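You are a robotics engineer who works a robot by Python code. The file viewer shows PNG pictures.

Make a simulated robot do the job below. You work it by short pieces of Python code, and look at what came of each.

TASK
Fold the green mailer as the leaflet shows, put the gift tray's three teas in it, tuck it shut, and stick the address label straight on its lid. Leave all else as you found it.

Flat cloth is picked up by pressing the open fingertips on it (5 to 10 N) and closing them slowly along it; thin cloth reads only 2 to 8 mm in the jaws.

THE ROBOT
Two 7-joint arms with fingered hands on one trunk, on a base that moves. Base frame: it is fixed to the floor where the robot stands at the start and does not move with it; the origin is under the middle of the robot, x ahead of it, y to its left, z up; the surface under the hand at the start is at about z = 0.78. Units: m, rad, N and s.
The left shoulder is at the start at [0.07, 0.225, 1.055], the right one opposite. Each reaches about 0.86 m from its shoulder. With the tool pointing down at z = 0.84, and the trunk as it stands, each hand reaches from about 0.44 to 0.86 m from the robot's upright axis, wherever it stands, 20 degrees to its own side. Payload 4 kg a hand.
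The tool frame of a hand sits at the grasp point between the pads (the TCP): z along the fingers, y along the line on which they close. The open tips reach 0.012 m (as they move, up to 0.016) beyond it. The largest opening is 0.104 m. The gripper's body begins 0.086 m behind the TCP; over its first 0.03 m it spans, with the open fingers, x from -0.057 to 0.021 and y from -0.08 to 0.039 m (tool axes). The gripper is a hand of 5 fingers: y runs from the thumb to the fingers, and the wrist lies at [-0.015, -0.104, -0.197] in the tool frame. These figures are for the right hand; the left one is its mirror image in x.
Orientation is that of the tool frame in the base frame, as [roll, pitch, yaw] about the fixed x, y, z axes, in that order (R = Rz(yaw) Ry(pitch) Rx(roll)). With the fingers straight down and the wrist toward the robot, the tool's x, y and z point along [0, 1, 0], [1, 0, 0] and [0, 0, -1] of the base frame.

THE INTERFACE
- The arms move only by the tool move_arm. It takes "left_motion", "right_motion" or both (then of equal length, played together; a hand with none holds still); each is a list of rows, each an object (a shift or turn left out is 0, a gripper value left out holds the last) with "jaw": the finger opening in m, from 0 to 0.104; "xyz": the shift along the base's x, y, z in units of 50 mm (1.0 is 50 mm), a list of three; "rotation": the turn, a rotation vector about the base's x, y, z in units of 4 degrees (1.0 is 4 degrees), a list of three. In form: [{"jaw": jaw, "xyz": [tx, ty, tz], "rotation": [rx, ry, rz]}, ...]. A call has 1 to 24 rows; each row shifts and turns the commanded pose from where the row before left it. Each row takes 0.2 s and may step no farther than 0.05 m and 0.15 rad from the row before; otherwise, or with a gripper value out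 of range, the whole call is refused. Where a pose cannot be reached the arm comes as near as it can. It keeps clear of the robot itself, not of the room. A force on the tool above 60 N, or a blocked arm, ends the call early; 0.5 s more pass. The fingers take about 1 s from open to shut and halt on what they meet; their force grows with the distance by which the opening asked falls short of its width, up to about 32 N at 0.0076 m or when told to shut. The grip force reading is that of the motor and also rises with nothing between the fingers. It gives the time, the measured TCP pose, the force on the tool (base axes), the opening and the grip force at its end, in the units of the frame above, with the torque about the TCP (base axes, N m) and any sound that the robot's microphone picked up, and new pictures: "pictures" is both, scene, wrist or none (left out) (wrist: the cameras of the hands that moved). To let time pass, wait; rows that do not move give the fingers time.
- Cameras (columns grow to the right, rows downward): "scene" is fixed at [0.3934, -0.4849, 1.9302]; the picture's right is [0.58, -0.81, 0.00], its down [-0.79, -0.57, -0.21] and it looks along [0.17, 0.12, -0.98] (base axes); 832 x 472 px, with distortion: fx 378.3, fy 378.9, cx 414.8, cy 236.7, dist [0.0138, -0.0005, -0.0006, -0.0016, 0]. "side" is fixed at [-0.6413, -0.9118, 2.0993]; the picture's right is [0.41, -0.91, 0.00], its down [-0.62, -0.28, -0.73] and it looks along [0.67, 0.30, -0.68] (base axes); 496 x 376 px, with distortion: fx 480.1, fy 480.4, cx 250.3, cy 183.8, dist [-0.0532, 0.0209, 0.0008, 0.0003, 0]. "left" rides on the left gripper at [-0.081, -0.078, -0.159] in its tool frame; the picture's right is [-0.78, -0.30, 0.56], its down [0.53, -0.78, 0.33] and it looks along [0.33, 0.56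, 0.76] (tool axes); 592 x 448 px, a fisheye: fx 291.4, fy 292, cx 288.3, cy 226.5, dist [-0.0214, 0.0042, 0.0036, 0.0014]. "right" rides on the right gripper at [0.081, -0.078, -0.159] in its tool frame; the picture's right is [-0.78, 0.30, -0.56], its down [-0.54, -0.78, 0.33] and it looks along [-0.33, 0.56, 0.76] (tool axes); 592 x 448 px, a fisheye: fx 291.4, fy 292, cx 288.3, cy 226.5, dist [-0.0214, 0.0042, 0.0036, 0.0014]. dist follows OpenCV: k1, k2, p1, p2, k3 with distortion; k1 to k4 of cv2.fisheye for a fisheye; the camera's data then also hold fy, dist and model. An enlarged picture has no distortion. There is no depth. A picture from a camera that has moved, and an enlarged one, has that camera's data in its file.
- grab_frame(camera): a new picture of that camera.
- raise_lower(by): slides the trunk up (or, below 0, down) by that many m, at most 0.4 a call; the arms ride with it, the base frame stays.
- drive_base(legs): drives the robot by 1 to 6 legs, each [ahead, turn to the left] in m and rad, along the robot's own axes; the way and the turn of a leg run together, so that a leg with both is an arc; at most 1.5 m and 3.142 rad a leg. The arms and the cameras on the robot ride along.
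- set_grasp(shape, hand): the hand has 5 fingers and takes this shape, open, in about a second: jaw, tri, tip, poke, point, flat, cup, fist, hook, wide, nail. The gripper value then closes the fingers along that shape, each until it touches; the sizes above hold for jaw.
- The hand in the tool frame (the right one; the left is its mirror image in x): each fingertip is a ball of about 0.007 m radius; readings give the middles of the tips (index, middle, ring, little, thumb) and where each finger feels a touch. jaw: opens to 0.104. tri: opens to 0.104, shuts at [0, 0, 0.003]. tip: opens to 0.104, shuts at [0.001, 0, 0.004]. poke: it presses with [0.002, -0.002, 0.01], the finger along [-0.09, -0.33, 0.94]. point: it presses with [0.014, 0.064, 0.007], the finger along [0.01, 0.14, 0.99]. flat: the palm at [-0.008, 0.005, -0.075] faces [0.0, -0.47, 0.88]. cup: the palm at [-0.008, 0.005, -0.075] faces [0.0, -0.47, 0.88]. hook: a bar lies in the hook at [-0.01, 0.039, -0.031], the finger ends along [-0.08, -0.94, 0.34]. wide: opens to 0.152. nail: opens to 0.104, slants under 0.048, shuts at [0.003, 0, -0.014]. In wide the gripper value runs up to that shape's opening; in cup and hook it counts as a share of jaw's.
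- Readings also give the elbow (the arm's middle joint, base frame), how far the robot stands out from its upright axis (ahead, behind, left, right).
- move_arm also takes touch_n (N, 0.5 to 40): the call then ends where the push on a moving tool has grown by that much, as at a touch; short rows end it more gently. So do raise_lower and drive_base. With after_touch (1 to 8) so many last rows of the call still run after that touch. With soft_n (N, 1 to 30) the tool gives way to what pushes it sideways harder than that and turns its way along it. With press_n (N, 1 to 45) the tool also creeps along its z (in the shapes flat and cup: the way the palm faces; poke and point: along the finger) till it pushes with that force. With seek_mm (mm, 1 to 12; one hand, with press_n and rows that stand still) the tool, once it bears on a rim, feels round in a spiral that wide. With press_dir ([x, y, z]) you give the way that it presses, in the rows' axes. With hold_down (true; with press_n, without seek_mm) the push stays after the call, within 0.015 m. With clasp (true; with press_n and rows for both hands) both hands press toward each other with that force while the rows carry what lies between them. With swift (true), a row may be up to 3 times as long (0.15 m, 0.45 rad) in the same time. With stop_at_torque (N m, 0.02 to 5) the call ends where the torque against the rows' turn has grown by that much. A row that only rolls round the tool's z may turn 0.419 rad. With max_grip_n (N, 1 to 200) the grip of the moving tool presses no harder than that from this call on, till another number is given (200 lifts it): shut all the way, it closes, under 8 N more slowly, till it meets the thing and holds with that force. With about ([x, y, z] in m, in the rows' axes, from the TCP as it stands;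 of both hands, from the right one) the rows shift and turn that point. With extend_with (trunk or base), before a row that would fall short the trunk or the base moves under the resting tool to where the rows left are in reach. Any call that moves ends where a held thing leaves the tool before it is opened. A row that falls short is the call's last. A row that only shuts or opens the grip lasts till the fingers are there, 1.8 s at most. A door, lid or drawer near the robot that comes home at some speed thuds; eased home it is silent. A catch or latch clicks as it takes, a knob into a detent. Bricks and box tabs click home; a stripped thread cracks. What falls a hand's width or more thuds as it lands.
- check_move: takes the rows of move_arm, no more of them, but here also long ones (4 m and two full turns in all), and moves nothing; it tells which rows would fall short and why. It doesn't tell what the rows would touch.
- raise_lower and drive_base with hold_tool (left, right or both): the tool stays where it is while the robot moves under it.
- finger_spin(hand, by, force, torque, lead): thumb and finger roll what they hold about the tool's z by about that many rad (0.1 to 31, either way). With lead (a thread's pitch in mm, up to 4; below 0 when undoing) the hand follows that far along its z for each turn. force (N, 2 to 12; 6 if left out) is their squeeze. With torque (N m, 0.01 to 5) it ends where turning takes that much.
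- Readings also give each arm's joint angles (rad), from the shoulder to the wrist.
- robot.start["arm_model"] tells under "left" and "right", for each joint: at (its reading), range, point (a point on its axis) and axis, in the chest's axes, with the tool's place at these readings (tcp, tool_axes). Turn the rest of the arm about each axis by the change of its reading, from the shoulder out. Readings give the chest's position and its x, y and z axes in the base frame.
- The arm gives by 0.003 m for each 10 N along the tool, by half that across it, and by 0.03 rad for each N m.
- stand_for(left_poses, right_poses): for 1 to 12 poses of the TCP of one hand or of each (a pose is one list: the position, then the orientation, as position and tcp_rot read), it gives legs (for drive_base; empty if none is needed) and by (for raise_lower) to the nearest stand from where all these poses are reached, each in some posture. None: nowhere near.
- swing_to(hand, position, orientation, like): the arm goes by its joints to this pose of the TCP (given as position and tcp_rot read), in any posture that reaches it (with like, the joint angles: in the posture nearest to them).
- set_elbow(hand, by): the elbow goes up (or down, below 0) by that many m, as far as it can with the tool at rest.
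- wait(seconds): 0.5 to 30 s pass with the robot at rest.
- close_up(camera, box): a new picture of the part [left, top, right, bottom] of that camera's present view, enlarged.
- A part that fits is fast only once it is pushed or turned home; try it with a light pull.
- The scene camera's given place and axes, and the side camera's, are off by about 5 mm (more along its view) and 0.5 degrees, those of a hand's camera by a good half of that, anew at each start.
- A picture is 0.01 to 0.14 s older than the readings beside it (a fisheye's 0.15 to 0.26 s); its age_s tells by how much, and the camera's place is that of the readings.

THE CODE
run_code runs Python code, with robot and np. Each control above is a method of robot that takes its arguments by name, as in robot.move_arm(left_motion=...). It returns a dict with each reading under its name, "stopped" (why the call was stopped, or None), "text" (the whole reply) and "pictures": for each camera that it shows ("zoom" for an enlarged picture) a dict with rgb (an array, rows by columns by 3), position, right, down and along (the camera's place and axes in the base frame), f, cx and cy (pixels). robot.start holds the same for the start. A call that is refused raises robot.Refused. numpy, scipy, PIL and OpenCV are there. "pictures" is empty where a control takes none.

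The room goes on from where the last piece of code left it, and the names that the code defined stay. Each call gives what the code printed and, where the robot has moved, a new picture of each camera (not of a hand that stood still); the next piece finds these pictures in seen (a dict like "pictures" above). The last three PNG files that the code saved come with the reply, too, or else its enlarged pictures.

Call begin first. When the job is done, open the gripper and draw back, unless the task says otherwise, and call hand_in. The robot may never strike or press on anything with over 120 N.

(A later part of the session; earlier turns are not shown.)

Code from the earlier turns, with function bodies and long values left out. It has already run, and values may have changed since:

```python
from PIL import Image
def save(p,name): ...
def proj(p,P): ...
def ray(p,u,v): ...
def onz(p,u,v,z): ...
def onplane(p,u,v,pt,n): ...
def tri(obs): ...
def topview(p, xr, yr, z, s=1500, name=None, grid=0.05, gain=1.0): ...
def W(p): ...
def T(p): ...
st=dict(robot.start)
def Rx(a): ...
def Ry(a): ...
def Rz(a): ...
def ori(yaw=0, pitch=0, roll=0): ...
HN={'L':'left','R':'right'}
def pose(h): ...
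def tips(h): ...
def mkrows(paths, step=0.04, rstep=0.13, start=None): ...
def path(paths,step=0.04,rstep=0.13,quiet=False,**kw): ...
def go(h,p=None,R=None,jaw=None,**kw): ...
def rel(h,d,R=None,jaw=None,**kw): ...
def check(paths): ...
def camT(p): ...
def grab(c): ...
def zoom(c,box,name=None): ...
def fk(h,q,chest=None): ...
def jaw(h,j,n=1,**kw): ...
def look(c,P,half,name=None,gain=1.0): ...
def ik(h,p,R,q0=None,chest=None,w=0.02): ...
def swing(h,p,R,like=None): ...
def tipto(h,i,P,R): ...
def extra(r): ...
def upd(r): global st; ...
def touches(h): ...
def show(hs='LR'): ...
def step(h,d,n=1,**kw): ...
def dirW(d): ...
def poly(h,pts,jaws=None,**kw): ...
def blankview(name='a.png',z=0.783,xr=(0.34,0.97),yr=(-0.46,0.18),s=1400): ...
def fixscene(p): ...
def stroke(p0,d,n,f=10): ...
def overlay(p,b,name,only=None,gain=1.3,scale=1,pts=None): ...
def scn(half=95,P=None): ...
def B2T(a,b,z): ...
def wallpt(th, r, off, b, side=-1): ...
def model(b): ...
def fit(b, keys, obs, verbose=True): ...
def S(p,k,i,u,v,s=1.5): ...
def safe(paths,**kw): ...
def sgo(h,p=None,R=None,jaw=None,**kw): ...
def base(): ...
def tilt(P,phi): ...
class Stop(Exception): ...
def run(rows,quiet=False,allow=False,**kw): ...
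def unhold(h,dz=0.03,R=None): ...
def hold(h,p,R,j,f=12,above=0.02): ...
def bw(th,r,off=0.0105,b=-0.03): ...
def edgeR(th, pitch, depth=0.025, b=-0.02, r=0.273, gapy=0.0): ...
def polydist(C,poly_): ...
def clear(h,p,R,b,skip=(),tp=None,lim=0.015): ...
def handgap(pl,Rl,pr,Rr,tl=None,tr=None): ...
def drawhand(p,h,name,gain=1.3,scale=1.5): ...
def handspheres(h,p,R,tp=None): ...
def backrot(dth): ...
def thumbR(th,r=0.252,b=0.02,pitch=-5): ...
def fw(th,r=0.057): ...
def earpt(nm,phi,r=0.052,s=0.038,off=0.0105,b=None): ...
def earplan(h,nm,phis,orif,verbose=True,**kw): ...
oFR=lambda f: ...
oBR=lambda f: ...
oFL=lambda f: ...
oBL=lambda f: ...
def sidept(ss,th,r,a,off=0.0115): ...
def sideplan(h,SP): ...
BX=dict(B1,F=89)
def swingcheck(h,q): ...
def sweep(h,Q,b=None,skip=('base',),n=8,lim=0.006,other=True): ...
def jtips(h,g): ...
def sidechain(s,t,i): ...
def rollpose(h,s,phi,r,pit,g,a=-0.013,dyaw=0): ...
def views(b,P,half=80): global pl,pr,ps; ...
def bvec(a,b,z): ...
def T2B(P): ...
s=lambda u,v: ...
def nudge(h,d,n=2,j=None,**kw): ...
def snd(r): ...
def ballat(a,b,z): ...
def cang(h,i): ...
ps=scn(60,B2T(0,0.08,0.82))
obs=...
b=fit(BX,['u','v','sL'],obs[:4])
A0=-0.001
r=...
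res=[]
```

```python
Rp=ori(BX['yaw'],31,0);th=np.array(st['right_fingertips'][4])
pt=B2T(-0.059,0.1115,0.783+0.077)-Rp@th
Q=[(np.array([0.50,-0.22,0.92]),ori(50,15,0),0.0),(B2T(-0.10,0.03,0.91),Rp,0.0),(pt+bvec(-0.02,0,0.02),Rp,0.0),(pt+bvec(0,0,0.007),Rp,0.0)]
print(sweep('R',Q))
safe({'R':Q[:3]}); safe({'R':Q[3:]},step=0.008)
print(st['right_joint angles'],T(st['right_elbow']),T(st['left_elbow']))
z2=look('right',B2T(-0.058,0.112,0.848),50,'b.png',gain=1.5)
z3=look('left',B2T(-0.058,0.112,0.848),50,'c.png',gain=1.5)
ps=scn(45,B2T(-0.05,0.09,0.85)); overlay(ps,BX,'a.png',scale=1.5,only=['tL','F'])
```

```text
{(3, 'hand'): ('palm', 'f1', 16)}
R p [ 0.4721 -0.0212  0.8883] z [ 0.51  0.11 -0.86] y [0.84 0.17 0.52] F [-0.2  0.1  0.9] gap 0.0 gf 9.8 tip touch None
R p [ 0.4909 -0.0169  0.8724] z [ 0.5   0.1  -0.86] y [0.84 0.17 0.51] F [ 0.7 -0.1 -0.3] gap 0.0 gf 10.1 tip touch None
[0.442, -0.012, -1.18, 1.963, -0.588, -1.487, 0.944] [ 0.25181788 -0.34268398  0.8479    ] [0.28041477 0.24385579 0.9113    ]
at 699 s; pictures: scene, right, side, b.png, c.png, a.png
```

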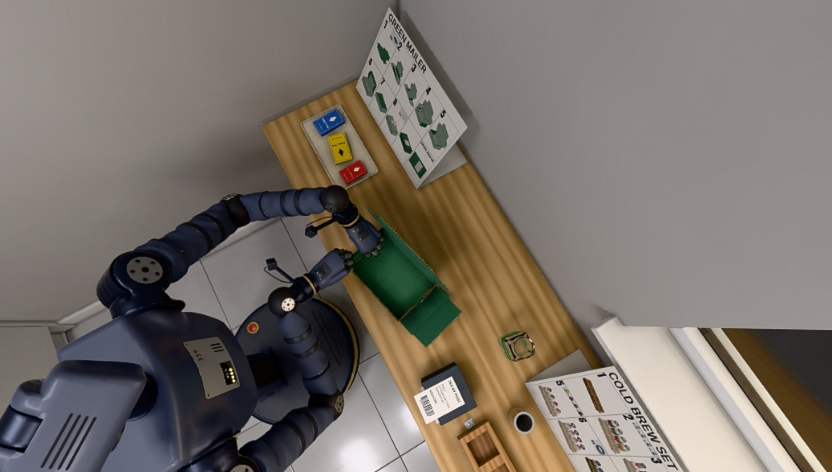

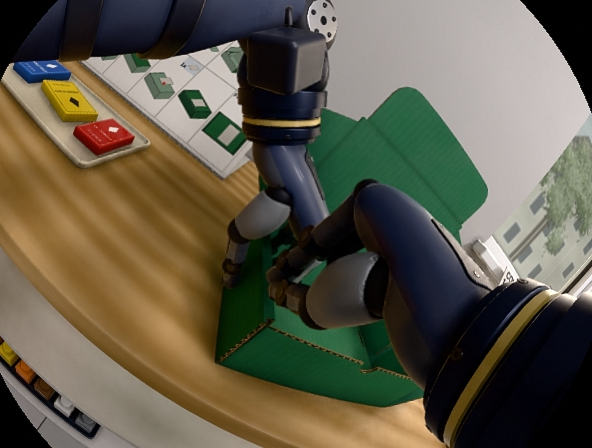

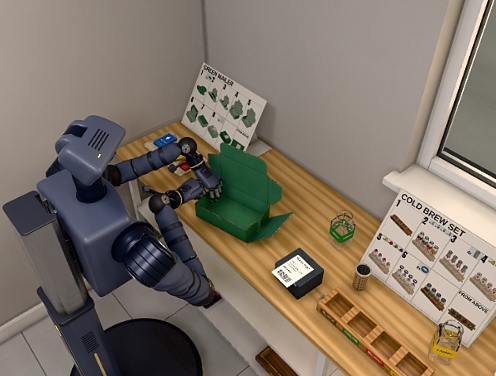

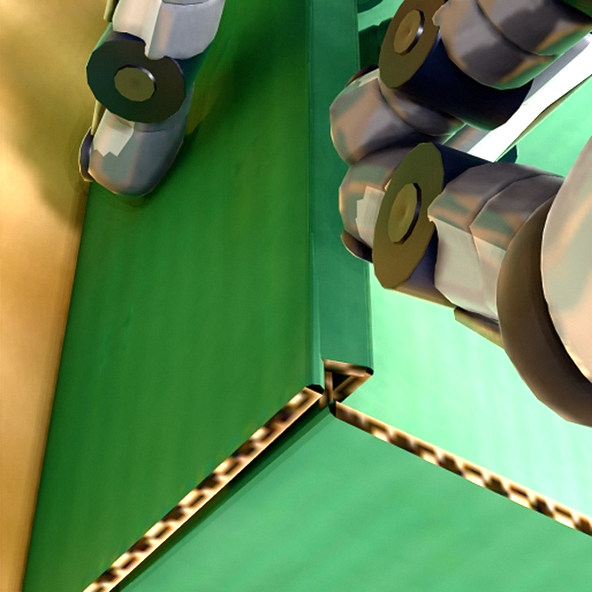

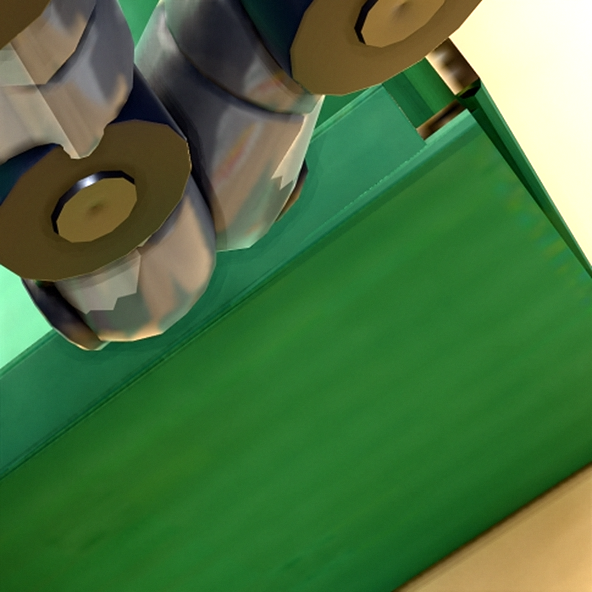

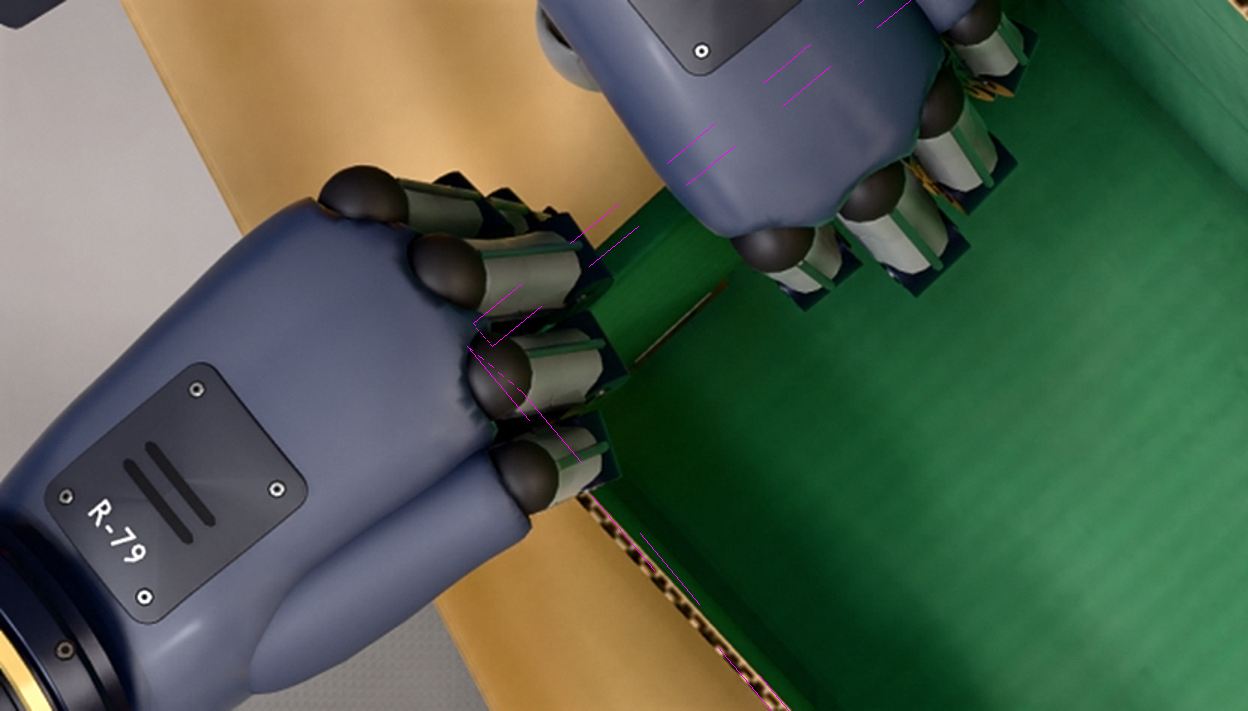

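```python
r=run({'L':[{'jaw':0.0}]},max_grip_n=8);snd(r)
jaw('R',0.0,max_grip_n=25,quiet=True)
r=rel('R',[0,0,-0.014],step=0.002,touch_n=3);snd(r)
print(st['right_fingertips'][4],st['right_touch'],T2B(pose('R')[0]+pose('R')[1]@np.array(st['right_fingertips'][4])))
z2=look('right',B2T(-0.058,0.112,0.848),50,'b.png',gain=1.5)
z3=look('left',B2T(-0.058,0.112,0.848),50,'c.png',gain=1.5)
```

```text
L p [ 0.5423 -0.0056  0.8096] z [ 0.  0. -1.] y [ 0.2  -0.98 -0.  ] F [ 0.3 -0.4  3. ] gap 0.0088 gf 9.6 jaw touch [[-0.0076, 0.006, 0.0043], [0.0108, 0.0046, 0.0027], [0.0279, 0.0046, 0.0004], None, [0.0, -0.0034, 0.0011]]
  >> stopped in row 7 (right hand): the force on the tool changed by as much as was asked; the commanded pose now lies on the row's line, as far along as the tool got
R p [ 0.4898 -0.0193  0.8627] z [ 0.5   0.1  -0.86] y [0.84 0.17 0.51] F [0.2 1.1 2.2] gap 0.0 gf 24.8 tip touch [[-0.0003, -0.0073, -0.0056], None, None, None, None]
[-0.0057, 0.0075, -0.0021] [[-0.0003, -0.0073, -0.0056], None, None, None, None] [-0.05073672  0.10508585  0.08535063]
at 702 s; pictures: scene, right, side, b.png, c.png
```

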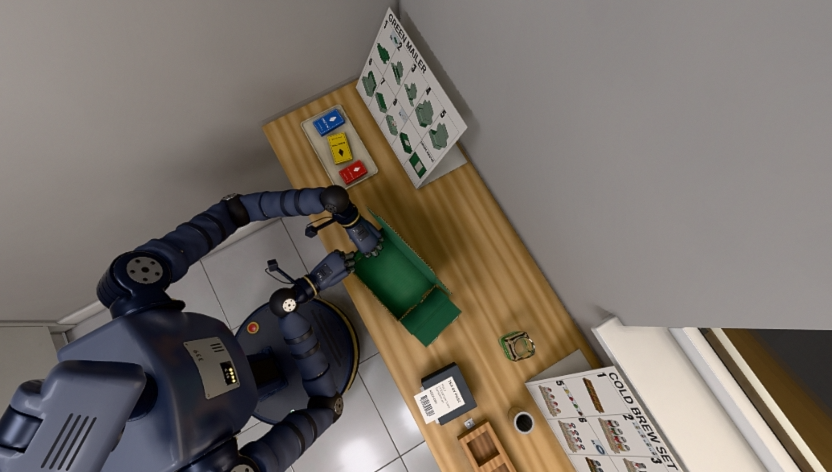

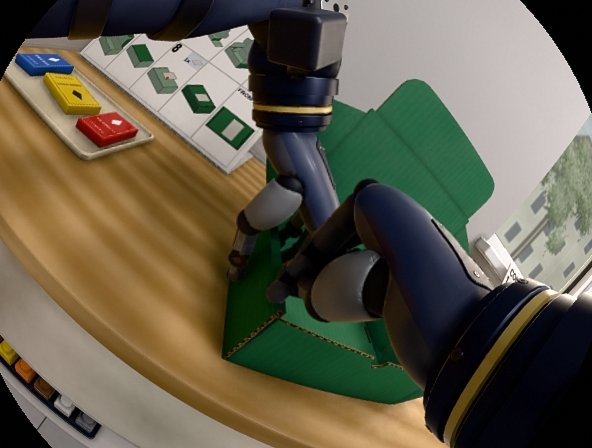

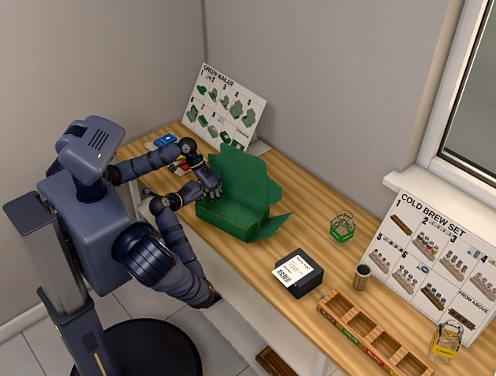

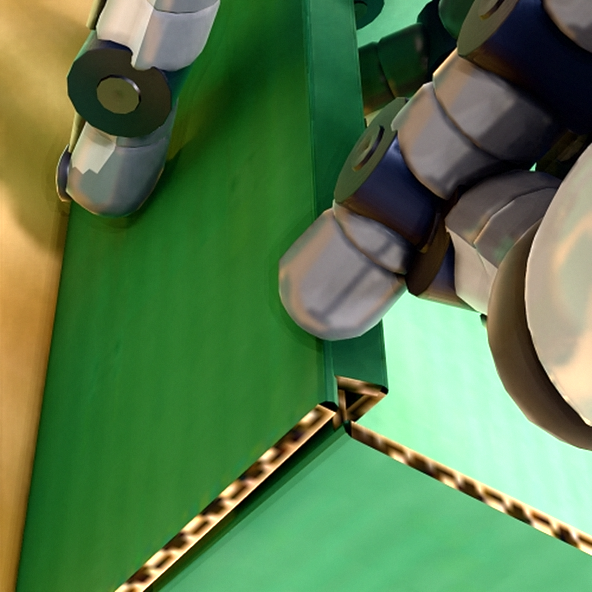

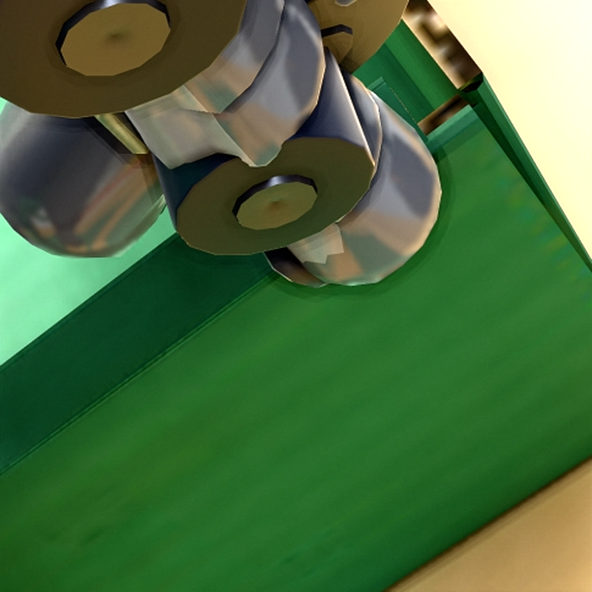

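```python
rel('R',bvec(-0.02,0,0.02),quiet=True); rel('R',bvec(-0.04,-0.03,0.02),quiet=True)
jaw('R',0.03,max_grip_n=200,quiet=True)
r=upd(robot.set_grasp(shape='poke',hand='right'));extra(r);show('R');print(st['right_fingertips'])
pr=grab('right');drawhand(pr,'R','b.png')
th=np.array(st['right_fingertips'][0])
for yw in (0,15):
  for pit in (15,20,25,30,35):
    R=ori(BX['yaw']+yw,pit,0);p=B2T(-0.056,0.111,0.783+0.077)-R@th
    print(yw,pit,handgap(*pose('L'),p,R),[x for x in clear('R',p,R,BX,lim=0.012) if x[1]!='tip0'])
```

```text
R p [ 0.4373 -0.0588  0.8998] z [ 0.5   0.1  -0.86] y [0.84 0.17 0.51] F [ 0.5 -0.6 -0.2] gap 0.0 gf 0.0 poke touch None
[[0.0019, 0.0065, 0.0044], [-0.0092, -0.0034, -0.0445], [-0.0253, -0.0072, -0.0501], [-0.0373, -0.0082, -0.0552], [0.0108, 0.0006, -0.0382]]
0 15 ('palm', 'f1', 7) []
0 20 ('palm', 'f1', 11) []
0 25 ('palm', 'f1', 15) []
0 30 ('palm', 'f1', 19) []
0 35 ('palm', 'f1', 23) []
15 15 ('palm', 'f1', 4) []
15 20 ('palm', 'f1', 8) []
15 25 ('palm', 'f1', 12) []
15 30 ('palm', 'f1', 16) []
15 35 ('palm', 'f1', 20) []
at 707 s; pictures: scene, right, side, b.png
```

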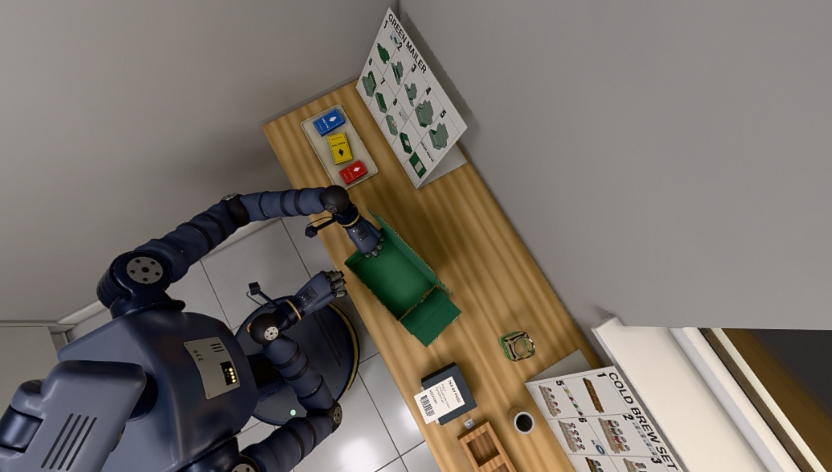

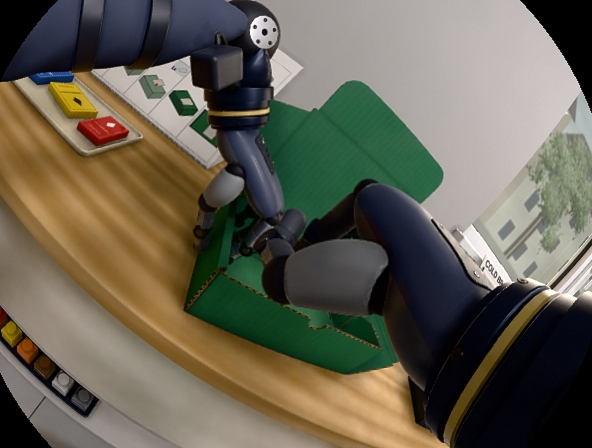

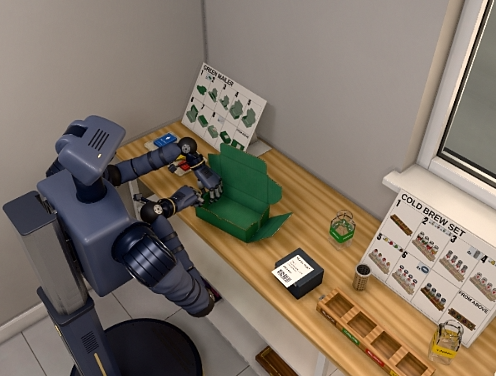

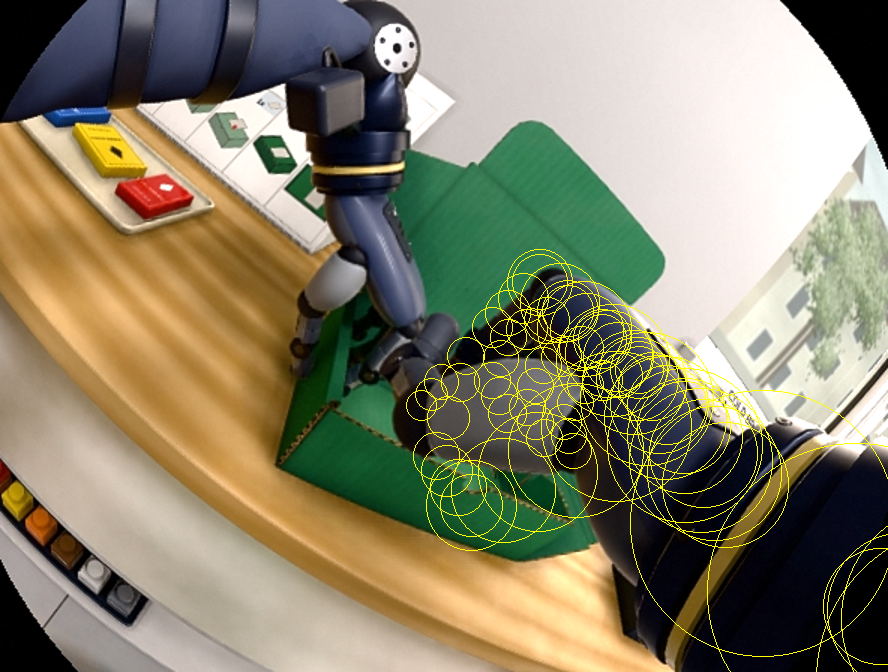

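```python
Rp=ori(BX['yaw'],24,0);th=np.array(st['right_fingertips'][0])
pt=B2T(-0.055,0.1095,0.783+0.077)-Rp@th
Q=[(pt+bvec(-0.02,0,0.02),Rp),(pt+bvec(0,0,0.006),Rp)]
print(sweep('R',Q));safe({'R':Q[:1]},quiet=True); safe({'R':Q[1:]},step=0.008)
r=rel('R',[0,0,-0.014],step=0.002,touch_n=3);snd(r)
def tipB(h,i): return T2B(pose(h)[0]+pose(h)[1]@np.array(st[HN[h]+'_fingertips'][i]))
def touchB(h,i):
    t=st[HN[h]+'_touch']
    return None if (t is None or t[i] is None) else T2B(pose(h)[0]+pose(h)[1]@np.array(t[i]))
print(tipB('R',0),touchB('R',0))
z2=look('right',B2T(-0.058,0.112,0.848),50,'b.png',gain=1.5)
z3=look('left',B2T(-0.058,0.112,0.848),50,'c.png',gain=1.5)
```

```text
{(1, 'hand'): ('palm', 'f1', 15)}
R p [ 0.4838 -0.025   0.8686] z [ 0.4   0.08 -0.91] y [0.89 0.18 0.41] F [ 0.5 -0.1 -0.3] gap 0.0 gf 0.1 poke touch None
  >> stopped in row 6 (right hand): the force on the tool changed by as much as was asked; the commanded pose now lies on the row's line, as far along as the tool got
R p [ 0.4845 -0.0236  0.8613] z [ 0.4   0.08 -0.91] y [0.89 0.18 0.41] F [0.2 0.3 0.7] gap 0.0 gf 0.0 poke touch [[0.0002, 0.0007, 0.0097], None, None, None, None]
[-0.05652694  0.10996842  0.07581459] [-0.05762742  0.10784702  0.06973524]
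at 711 s; pictures: scene, right, side, b.png, c.png
```

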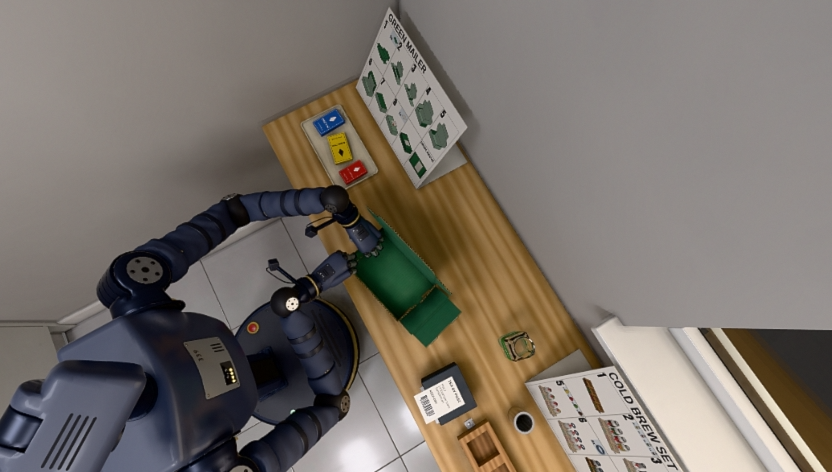

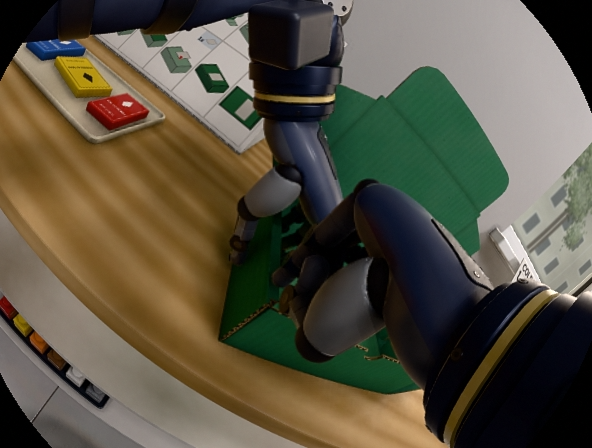

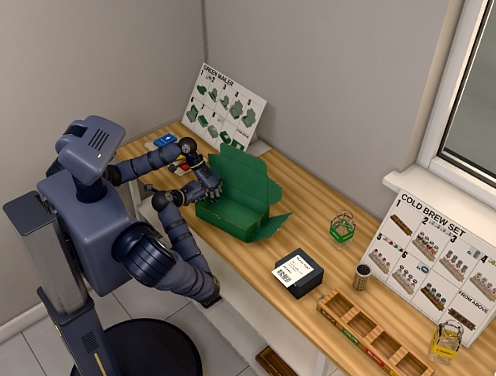

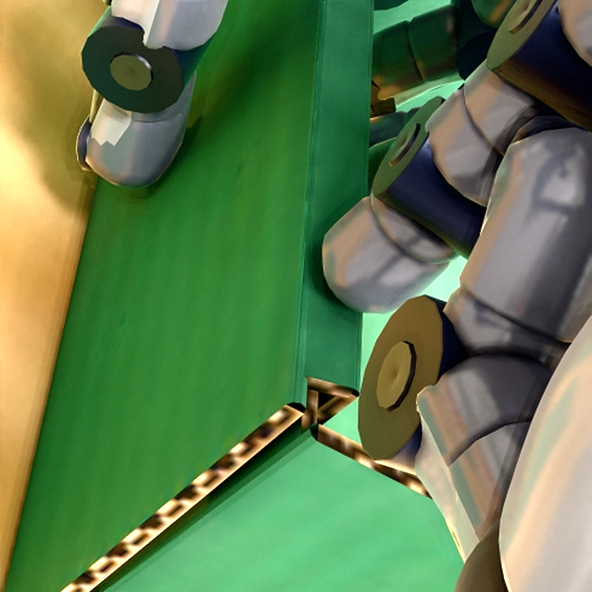

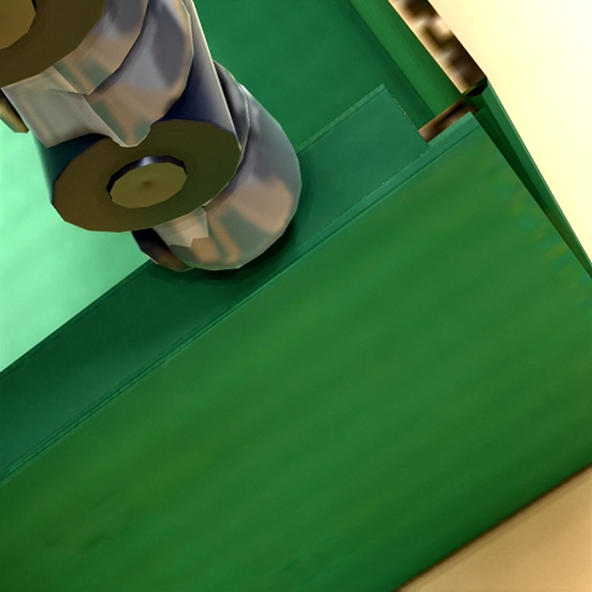

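```python
for k in range(9):
    r=nudge('R',bvec(0,-0.0003,-0.0018),2);print('    ',np.round(tipB('R',0),4),touchB('R',0),st['left_contact_force'],st['left_finger_gap'])
    if st['right_contact_force'][2]>27: break
z2=look('right',B2T(-0.058,0.112,0.848),50,'b.png',gain=1.5)
ps=scn(45,B2T(-0.0,0.09,0.80)); Image.fromarray(np.clip(ps['rgb']*2.2,0,255).astype(np.uint8)).save('a.png')
```

```text
R p [ 0.4844 -0.0238  0.8612] z [ 0.4   0.08 -0.91] y [0.89 0.18 0.41] F [-0.5  0.6  3.4] gap 0.0 gf 0.1 poke touch [[0.0015, 0.0, 0.0097], None, None, None, None]
     [-0.0621  0.1112  0.0751] [-0.05839243  0.10893363  0.0693613 ] [1.3, 0.7, 0.5] 0.0102
R p [ 0.4842 -0.0252  0.8609] z [ 0.4   0.09 -0.91] y [0.89 0.18 0.41] F [0.1 1.5 4.5] gap 0.0 gf 0.1 poke touch [[0.0005, -0.0016, 0.0081], None, None, None, None]
     [-0.0622  0.1088  0.0749] [-0.06088926  0.10661282  0.0698649 ] [-0.3, 0.3, -0.1] 0.0102
R p [ 0.4833 -0.0244  0.8593] z [ 0.41  0.09 -0.91] y [0.89 0.18 0.41] F [-1.5  0.4  6.6] gap 0.0 gf 0.0 poke touch [[0.0004, 0.0017, 0.0098], None, None, None, None]
     [-0.0621  0.1086  0.0749] [-0.05791734  0.10748896  0.0680881 ] [1.9, -1.8, 0.0] 0.0102
R p [ 0.4835 -0.0244  0.8591] z [ 0.41  0.09 -0.91] y [0.89 0.18 0.42] F [-3.2 -0.  10.9] gap 0.0 gf 0.1 poke touch [[-0.0004, 0.0014, 0.0096], None, None, None, None]
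     [-0.0619  0.1085  0.0747] [-0.0580344   0.10663653  0.06795462] [1.3, -1.4, 0.8] 0.0102
  >> heard: click, click
R p [ 0.4831 -0.0266  0.8598] z [ 0.41  0.09 -0.91] y [0.89 0.19 0.42] F [-3.2  0.  12.1] gap 0.0 gf 0.1 poke touch [[-0.0003, 0.0034, 0.0098], None, None, None, None]
SOUND ['heard: click, click']
     [-0.0615  0.1073  0.0746] [-0.05696714  0.1047283   0.06931261] [2.5, -1.5, -0.1] 0.0101
R p [ 0.4828 -0.0267  0.8597] z [ 0.41  0.09 -0.91] y [0.89 0.18 0.42] F [-4.2  1.  15.6] gap 0.0 gf 0.1 poke touch [[-0.0002, 0.0036, 0.0099], None, None, None, None]
     [-0.0618  0.1073  0.0745] [-0.05704488  0.10486479  0.06922012] [2.6, -0.3, -0.9] 0.0089
R p [ 0.483  -0.0266  0.8599] z [ 0.41  0.09 -0.91] y [0.89 0.18 0.42] F [-4.7  0.4 19.8] gap 0.0 gf 0.0 poke touch [[-0.0002, 0.004, 0.0101], None, None, None, None]
     [-0.061   0.1071  0.0748] [-0.05636631  0.10492234  0.06944536] [2.3, -0.3, -0.4] 0.0079
R p [ 0.4821 -0.0244  0.8604] z [ 0.42  0.09 -0.9 ] y [0.89 0.18 0.43] F [-4.3  0.9 20.3] gap 0.0 gf 0.1 poke touch [[0.0002, 0.0045, 0.0097], None, None, None, None]
     [-0.0626  0.1092  0.0743] [-0.05650734  0.1075803   0.07054707] [2.3, -0.8, -0.4] 0.0079
R p [ 0.4819 -0.0245  0.8602] z [ 0.42  0.1  -0.9 ] y [0.88 0.18 0.43] F [-3.3  2.  23.3] gap 0.0 gf 0.2 poke touch [[0.0008, 0.0046, 0.0104], None, None, None, None]
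     [-0.0615  0.1094  0.0745] [-0.05629732  0.10818002  0.06978919] [2.9, -0.8, 0.2] 0.0079
at 717 s; pictures: scene, side, b.png, a.png
```

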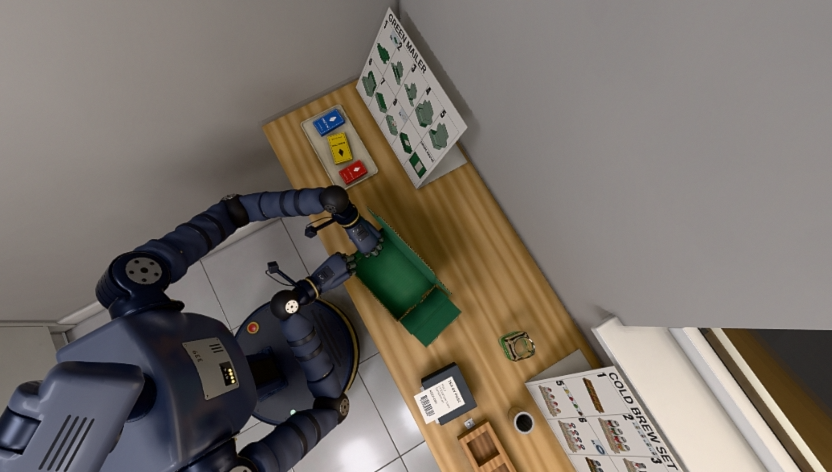

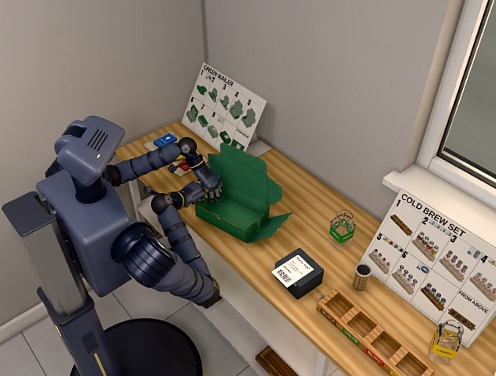

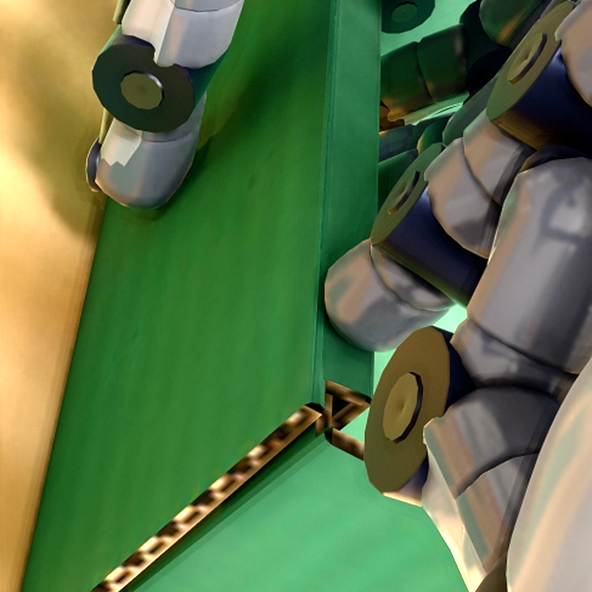

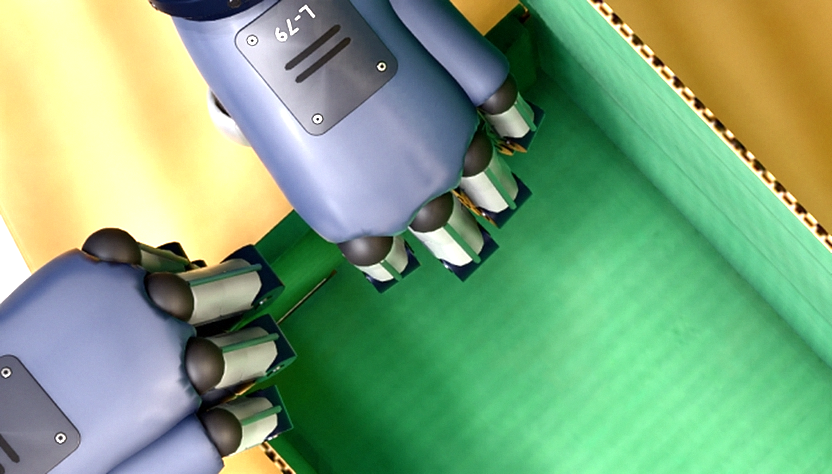

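```python
nudge('R',[0,0,0.015],2,quiet=True)
rel('R',bvec(-0.02,0,0.02),quiet=True)
safe({'R':[(B2T(-0.12,0.0,0.92),Rp),(np.array([0.47,-0.25,0.96]),ori(50,15,0))]})
BX.update(tL=90,iL=90,sL=90,F=90,B=89.5,sR=43)
r=run({'L':[{'jaw':0.0}]},max_grip_n=16)
def movebox(h,u,v,yaw,step=0.02,**kw):
    p,R=pose(h);o=B2T(0,0,0);Q=[]
    n=max(1,int(abs(yaw-BX['yaw'])/6))
    for t in np.linspace(0,1,n+1)[1:]:
        Rr=Rz((yaw-BX['yaw'])*t);oo=o+(np.array([u,v,0])-o)*t
        Q.append((oo+Rr@(p-o),Rr@R,None))
    r=safe({h:Q},step=step,rstep=0.07,**kw);BX.update(u=u,v=v,yaw=yaw);return r
# trial of the right side's path for candidate box places
def obst(h,p,R,tp,box):
    C,rr,nm=handspheres(h,p,R,tp);lo,hi=np.array(box[0]),np.array(box[1])
    d=np.linalg.norm(np.maximum(0,np.maximum(lo-C,C-hi)),axis=1)-rr;i=d.argmin();return nm[i],round(float(d[i])*1000)
DISP=((0.435,-0.56,0.78),(0.62,-0.41,0.855))
old=dict(BX)
for cand in [(0.56,-0.04,0),(0.56,-0.04,-8),(0.56,-0.02,-8),(0.56,-0.06,-15)]:
    BX.update(u=cand[0],v=cand[1],yaw=cand[2])
    p,R,g,info=rollpose('R',38,0,0.054,45,0.05)
    print(cand,np.round(p,3),obst('R',p+bvec(0,-0.015,0),R,jtips('R',g),DISP),info['thz'])
BX.update(old)
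```

```text
R p [ 0.4717 -0.2505  0.9612] z [ 0.17  0.2  -0.97] y [0.63 0.74 0.26] F [-0.7 -0.3  0.8] gap 0.0 gf 0.1 poke touch None
L p [ 0.5429 -0.0063  0.8095] z [-0.  0. -1.] y [ 0.2  -0.98 -0.  ] F [-0.5 -0.6  0.6] gap 0.0062 gf 16.0 jaw touch [[-0.0069, 0.0053, 0.0042], [0.0107, 0.0053, 0.0031], [0.0274, 0.004, 0.0], None, [0.0001, -0.0038, 0.0033]]
(0.56, -0.04, 0) [ 0.547 -0.288  0.836] ('wrist', 9) 0.028
(0.56, -0.04, -8) [ 0.513 -0.284  0.836] ('wrist', 9) 0.028
(0.56, -0.02, -8) [ 0.513 -0.264  0.836] ('wrist', 9) 0.028
(0.56, -0.06, -15) [ 0.483 -0.296  0.836] ('thumb', 6) 0.028
at 722 s; pictures: scene, right, side
```

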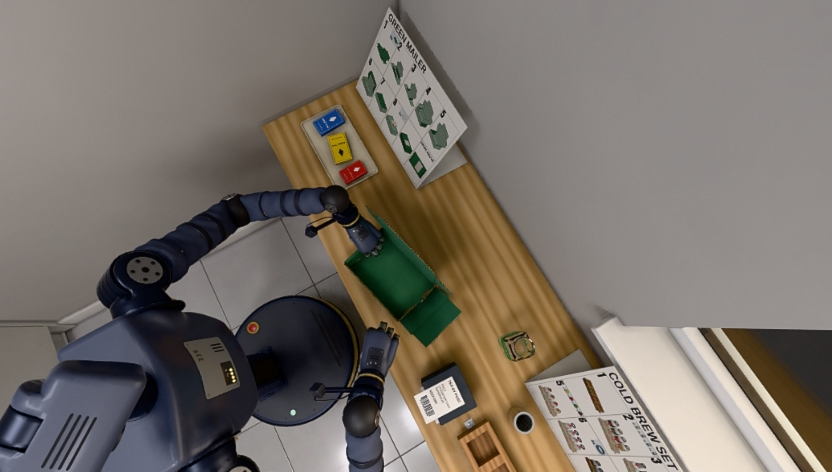

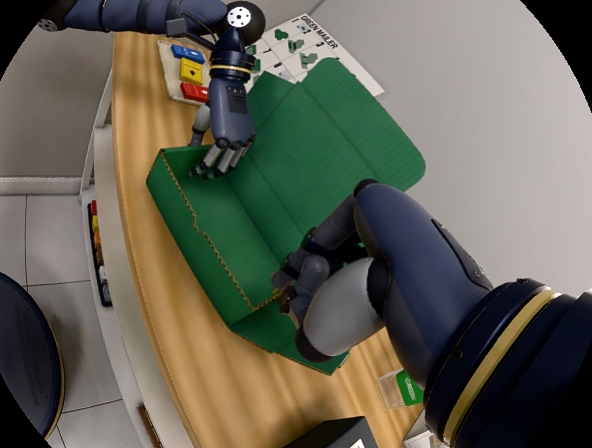

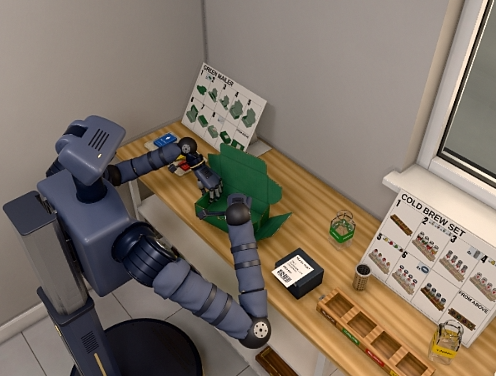

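```python
movebox('L',0.555,-0.04,0)
jaw('L',0.03,max_grip_n=200,quiet=True)
rel('L',[0,0,0.085],quiet=True)
go('L',[0.50,0.10,0.95],ori(-80,0,0))
views(BX,[BX['u']+0.02,BX['v']-0.03,0.8],95)
```

```text
L p [0.5548 0.0731 0.8097] z [ 0.   -0.01 -1.  ] y [ 0.   -1.    0.01] F [-0.9 -0.6  0.6] gap 0.0058 gf 16.1 jaw touch [[-0.0064, 0.0065, 0.0038], [0.0109, 0.0052, 0.0029], [0.027, 0.0019, -0.0002], None, [0.0007, -0.0042, 0.0033]]
L p [0.4973 0.1011 0.949 ] z [ 0.  0. -1.] y [ 0.17 -0.99 -0.  ] F [0.3 0.6 0.5] gap 0.0299 gf 0.1 jaw touch None
at 726 s; pictures: scene, left, side, b.png, c.png, a.png
```

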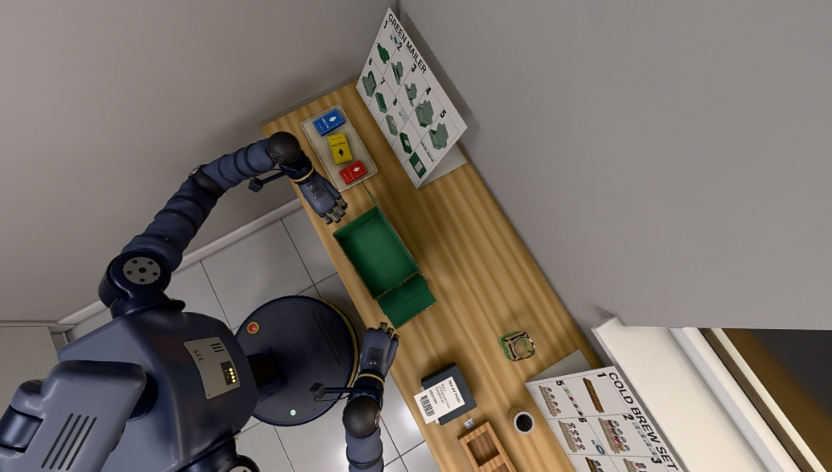

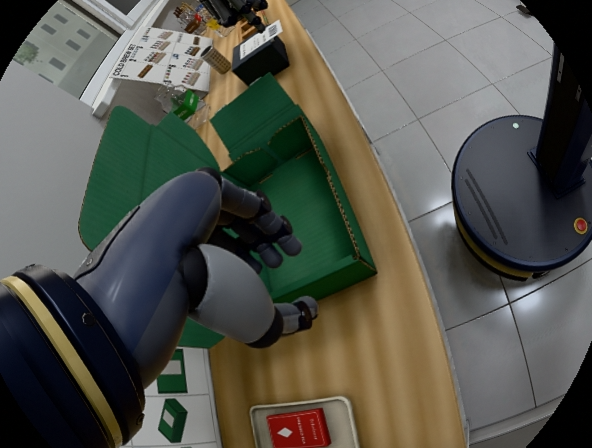

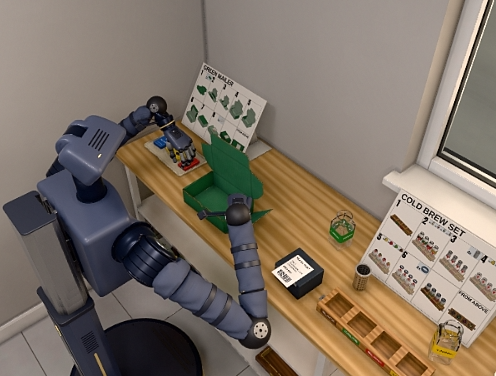

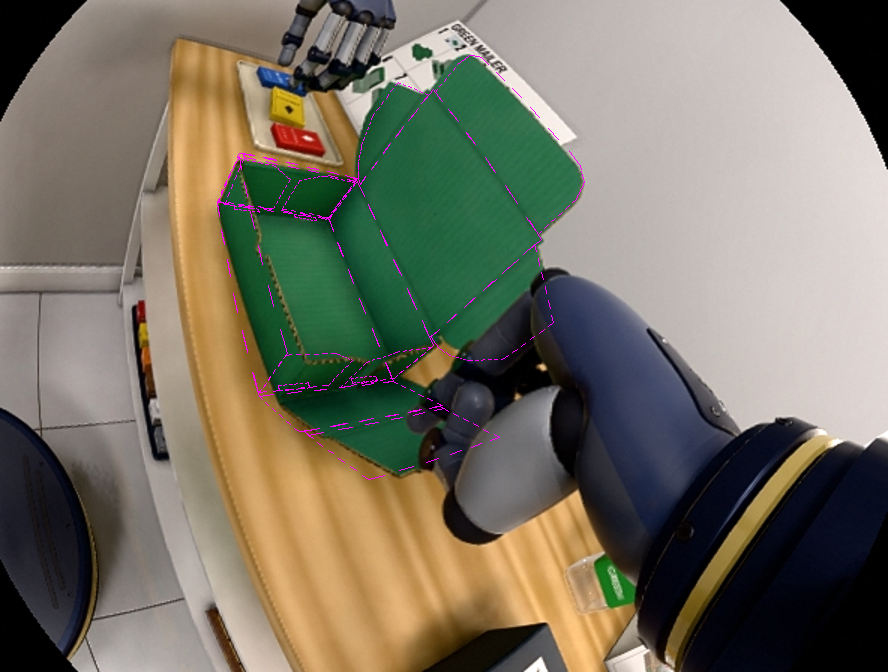

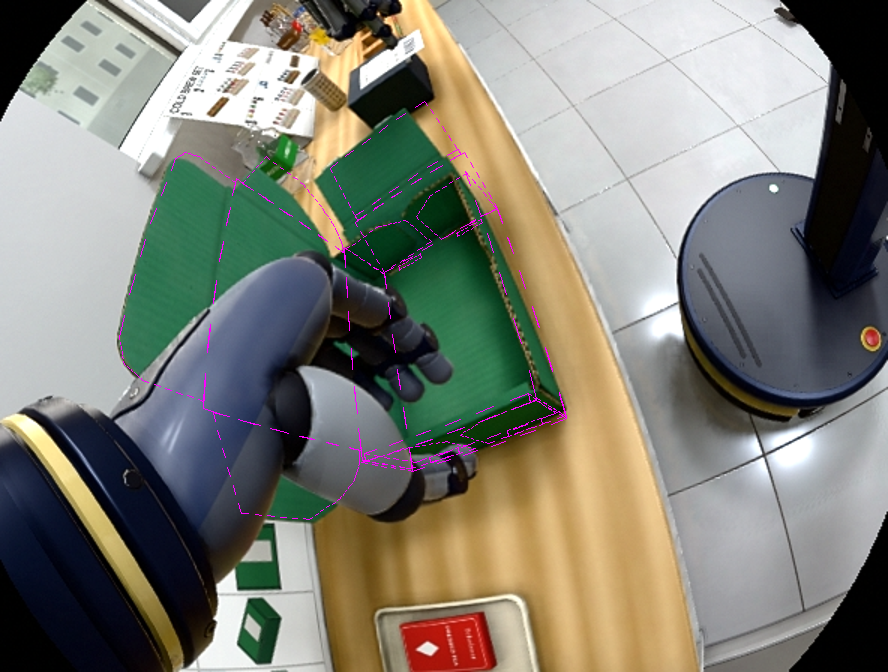

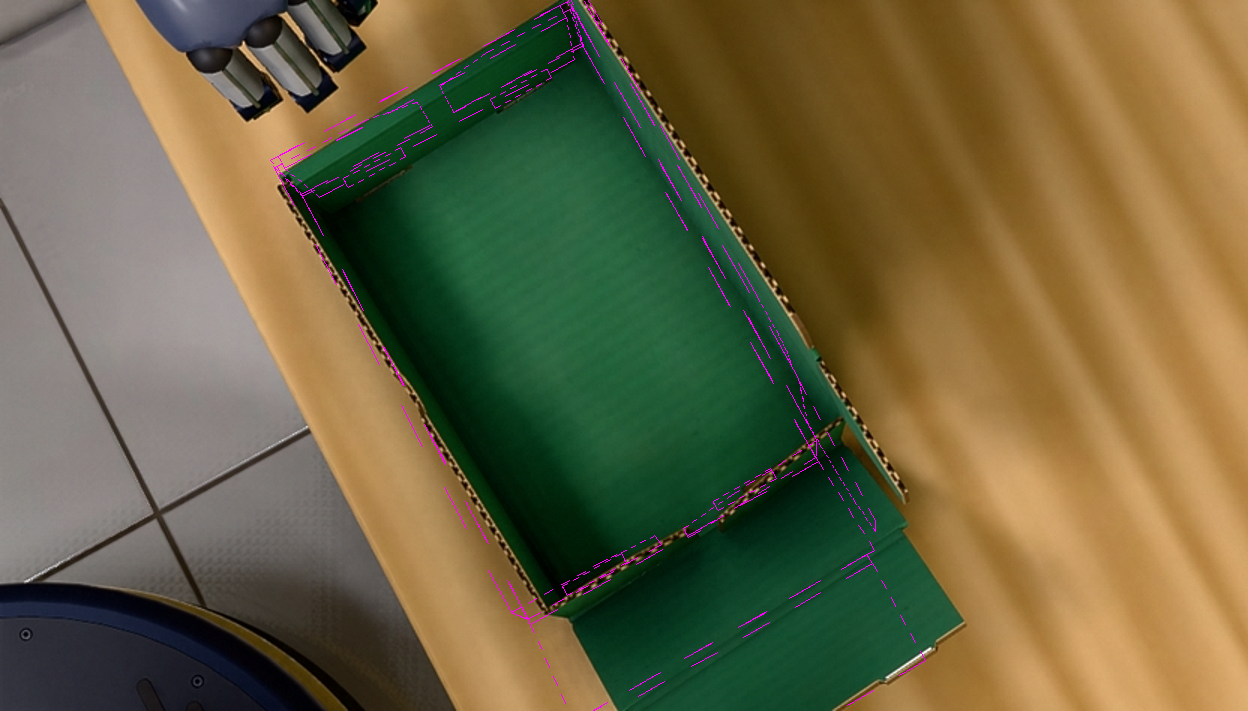

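```python
obs=[S(ps,'sR',1,905,524),S(ps,'iR',1,964,625),S(ps,'F',1,282,188),S(ps,'F',2,548,611),S(ps,'B',2,842,421),S(ps,'sL',2,284,178),S(ps,'sL',1,566,3),S(ps,'fR',5,906,501),S(ps,'lid',2,818,357),S(ps,'tuck',(4,3),680,148),S(ps,'eFR',3,688,529),S(ps,'eBR',3,770,472)]
BX.update(fit(dict(BX,yaw=4),['u','v','yaw','sR','F','B','lid','tuck','eFR','eBR'],obs))
overlay(ps,BX,'a.png',scale=1.5)
M=model(BX);print([np.round(T2B(x),4) for x in M['fR']])
```

```text
{'u': 0.5624, 'v': -0.0438, 'yaw': 4.4, 'sR': 44.5, 'F': 95.4, 'B': 89.3, 'lid': 4.4, 'tuck': -0.9, 'eFR': 88.8, 'eBR': 88.6} res [  2.8   0.4   0.3   2.9  -0.2   0.3   6.5   1.   -0.1   8.6  -1.5  -0.7
   2.7   0.6   0.3  -2.9  -0.    0.3  -0.8   1.8   0.6   1.3   1.1   0.2
  -1.   -2.   -0.3  -0.  -17.1  -1.    0.1  -3.1  -0.3  -0.1]
[array([ 0.0757, -0.1045,  0.0695]), array([ 0.0756, -0.1165,  0.0715]), array([ 0.0751, -0.1305,  0.0795]), array([ 0.0739, -0.1465,  0.0974]), array([ 0.0718, -0.1635,  0.1304]), array([ 0.0684, -0.1635,  0.1843]), array([ 0.0671, -0.1045,  0.2042])]
at 726 s; pictures: a.png
```

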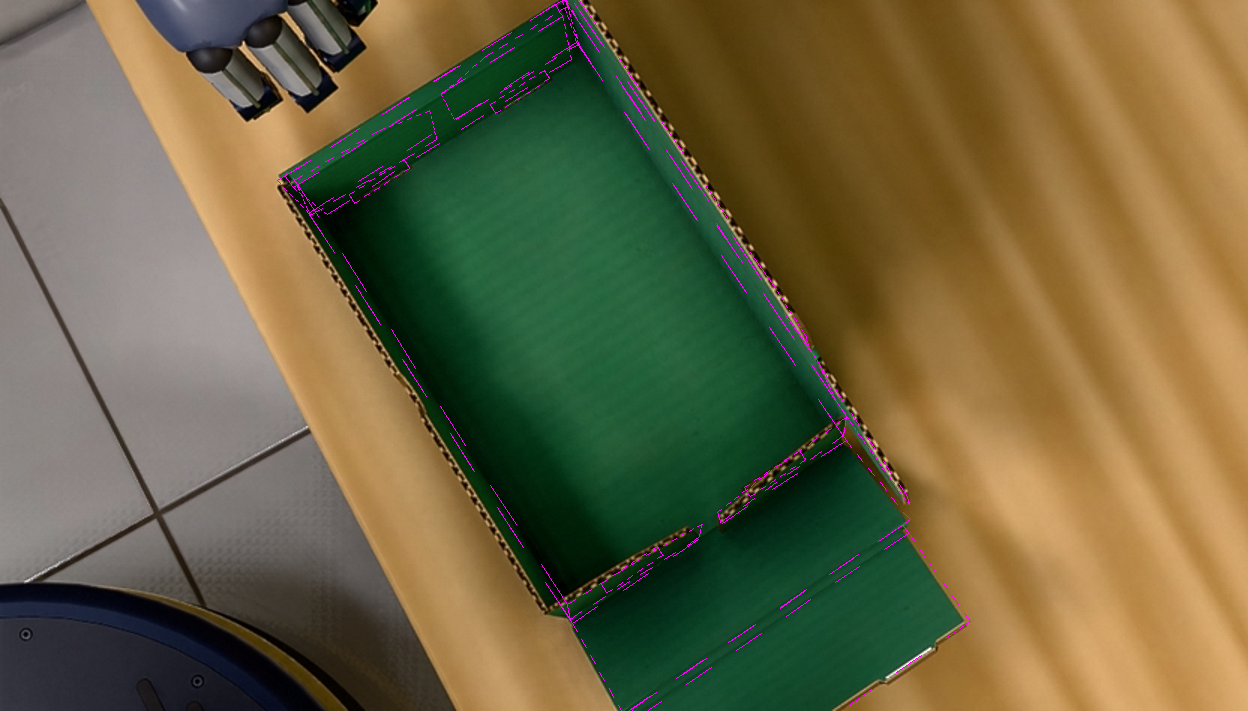

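```python
BX.update(fit(dict(BX,F=89,eFR=90,eBR=89),['u','v','yaw','sR','F','B','lid','tuck'],obs[:10]+[S(pr,'lid',2,541,240),S(pr,'lid',1,431,92),S(pr,'F',2,309,362),S(pr,'B',2,437,340)]))
overlay(ps,BX,'a.png',scale=1.5)
M=model(BX);print([np.round(T2B(x),4) for x in M['fR']])
```

```text
{'u': 0.5623, 'v': -0.0431, 'yaw': 3.8, 'sR': 44.7, 'F': 89.3, 'B': 92.3, 'lid': -0.8, 'tuck': 2.8} res [ 0.8  0.2  0.1  0.3 -0.1  0.1  0.8  2.   0.7  0.1 -0.6  0.  -2.2  0.1
 -0.1 -1.7  1.5  0.7  0.6  1.6  0.7  0.2  0.8  0.1 -0.3 -2.1 -0.2  0.
  2.  -1.9  3.3 -2.   2.4  2.8 -1.   0.1 -0.6  2.3 -4.3  0.5]
[array([ 0.0722, -0.1045,  0.0694]), array([ 0.0722, -0.1165,  0.0714]), array([ 0.072 , -0.1305,  0.0794]), array([ 0.0715, -0.1465,  0.0974]), array([ 0.0707, -0.1635,  0.1304]), array([ 0.0693, -0.1635,  0.1844]), array([ 0.0688, -0.1045,  0.2044])]
at 726 s; pictures: a.png
```

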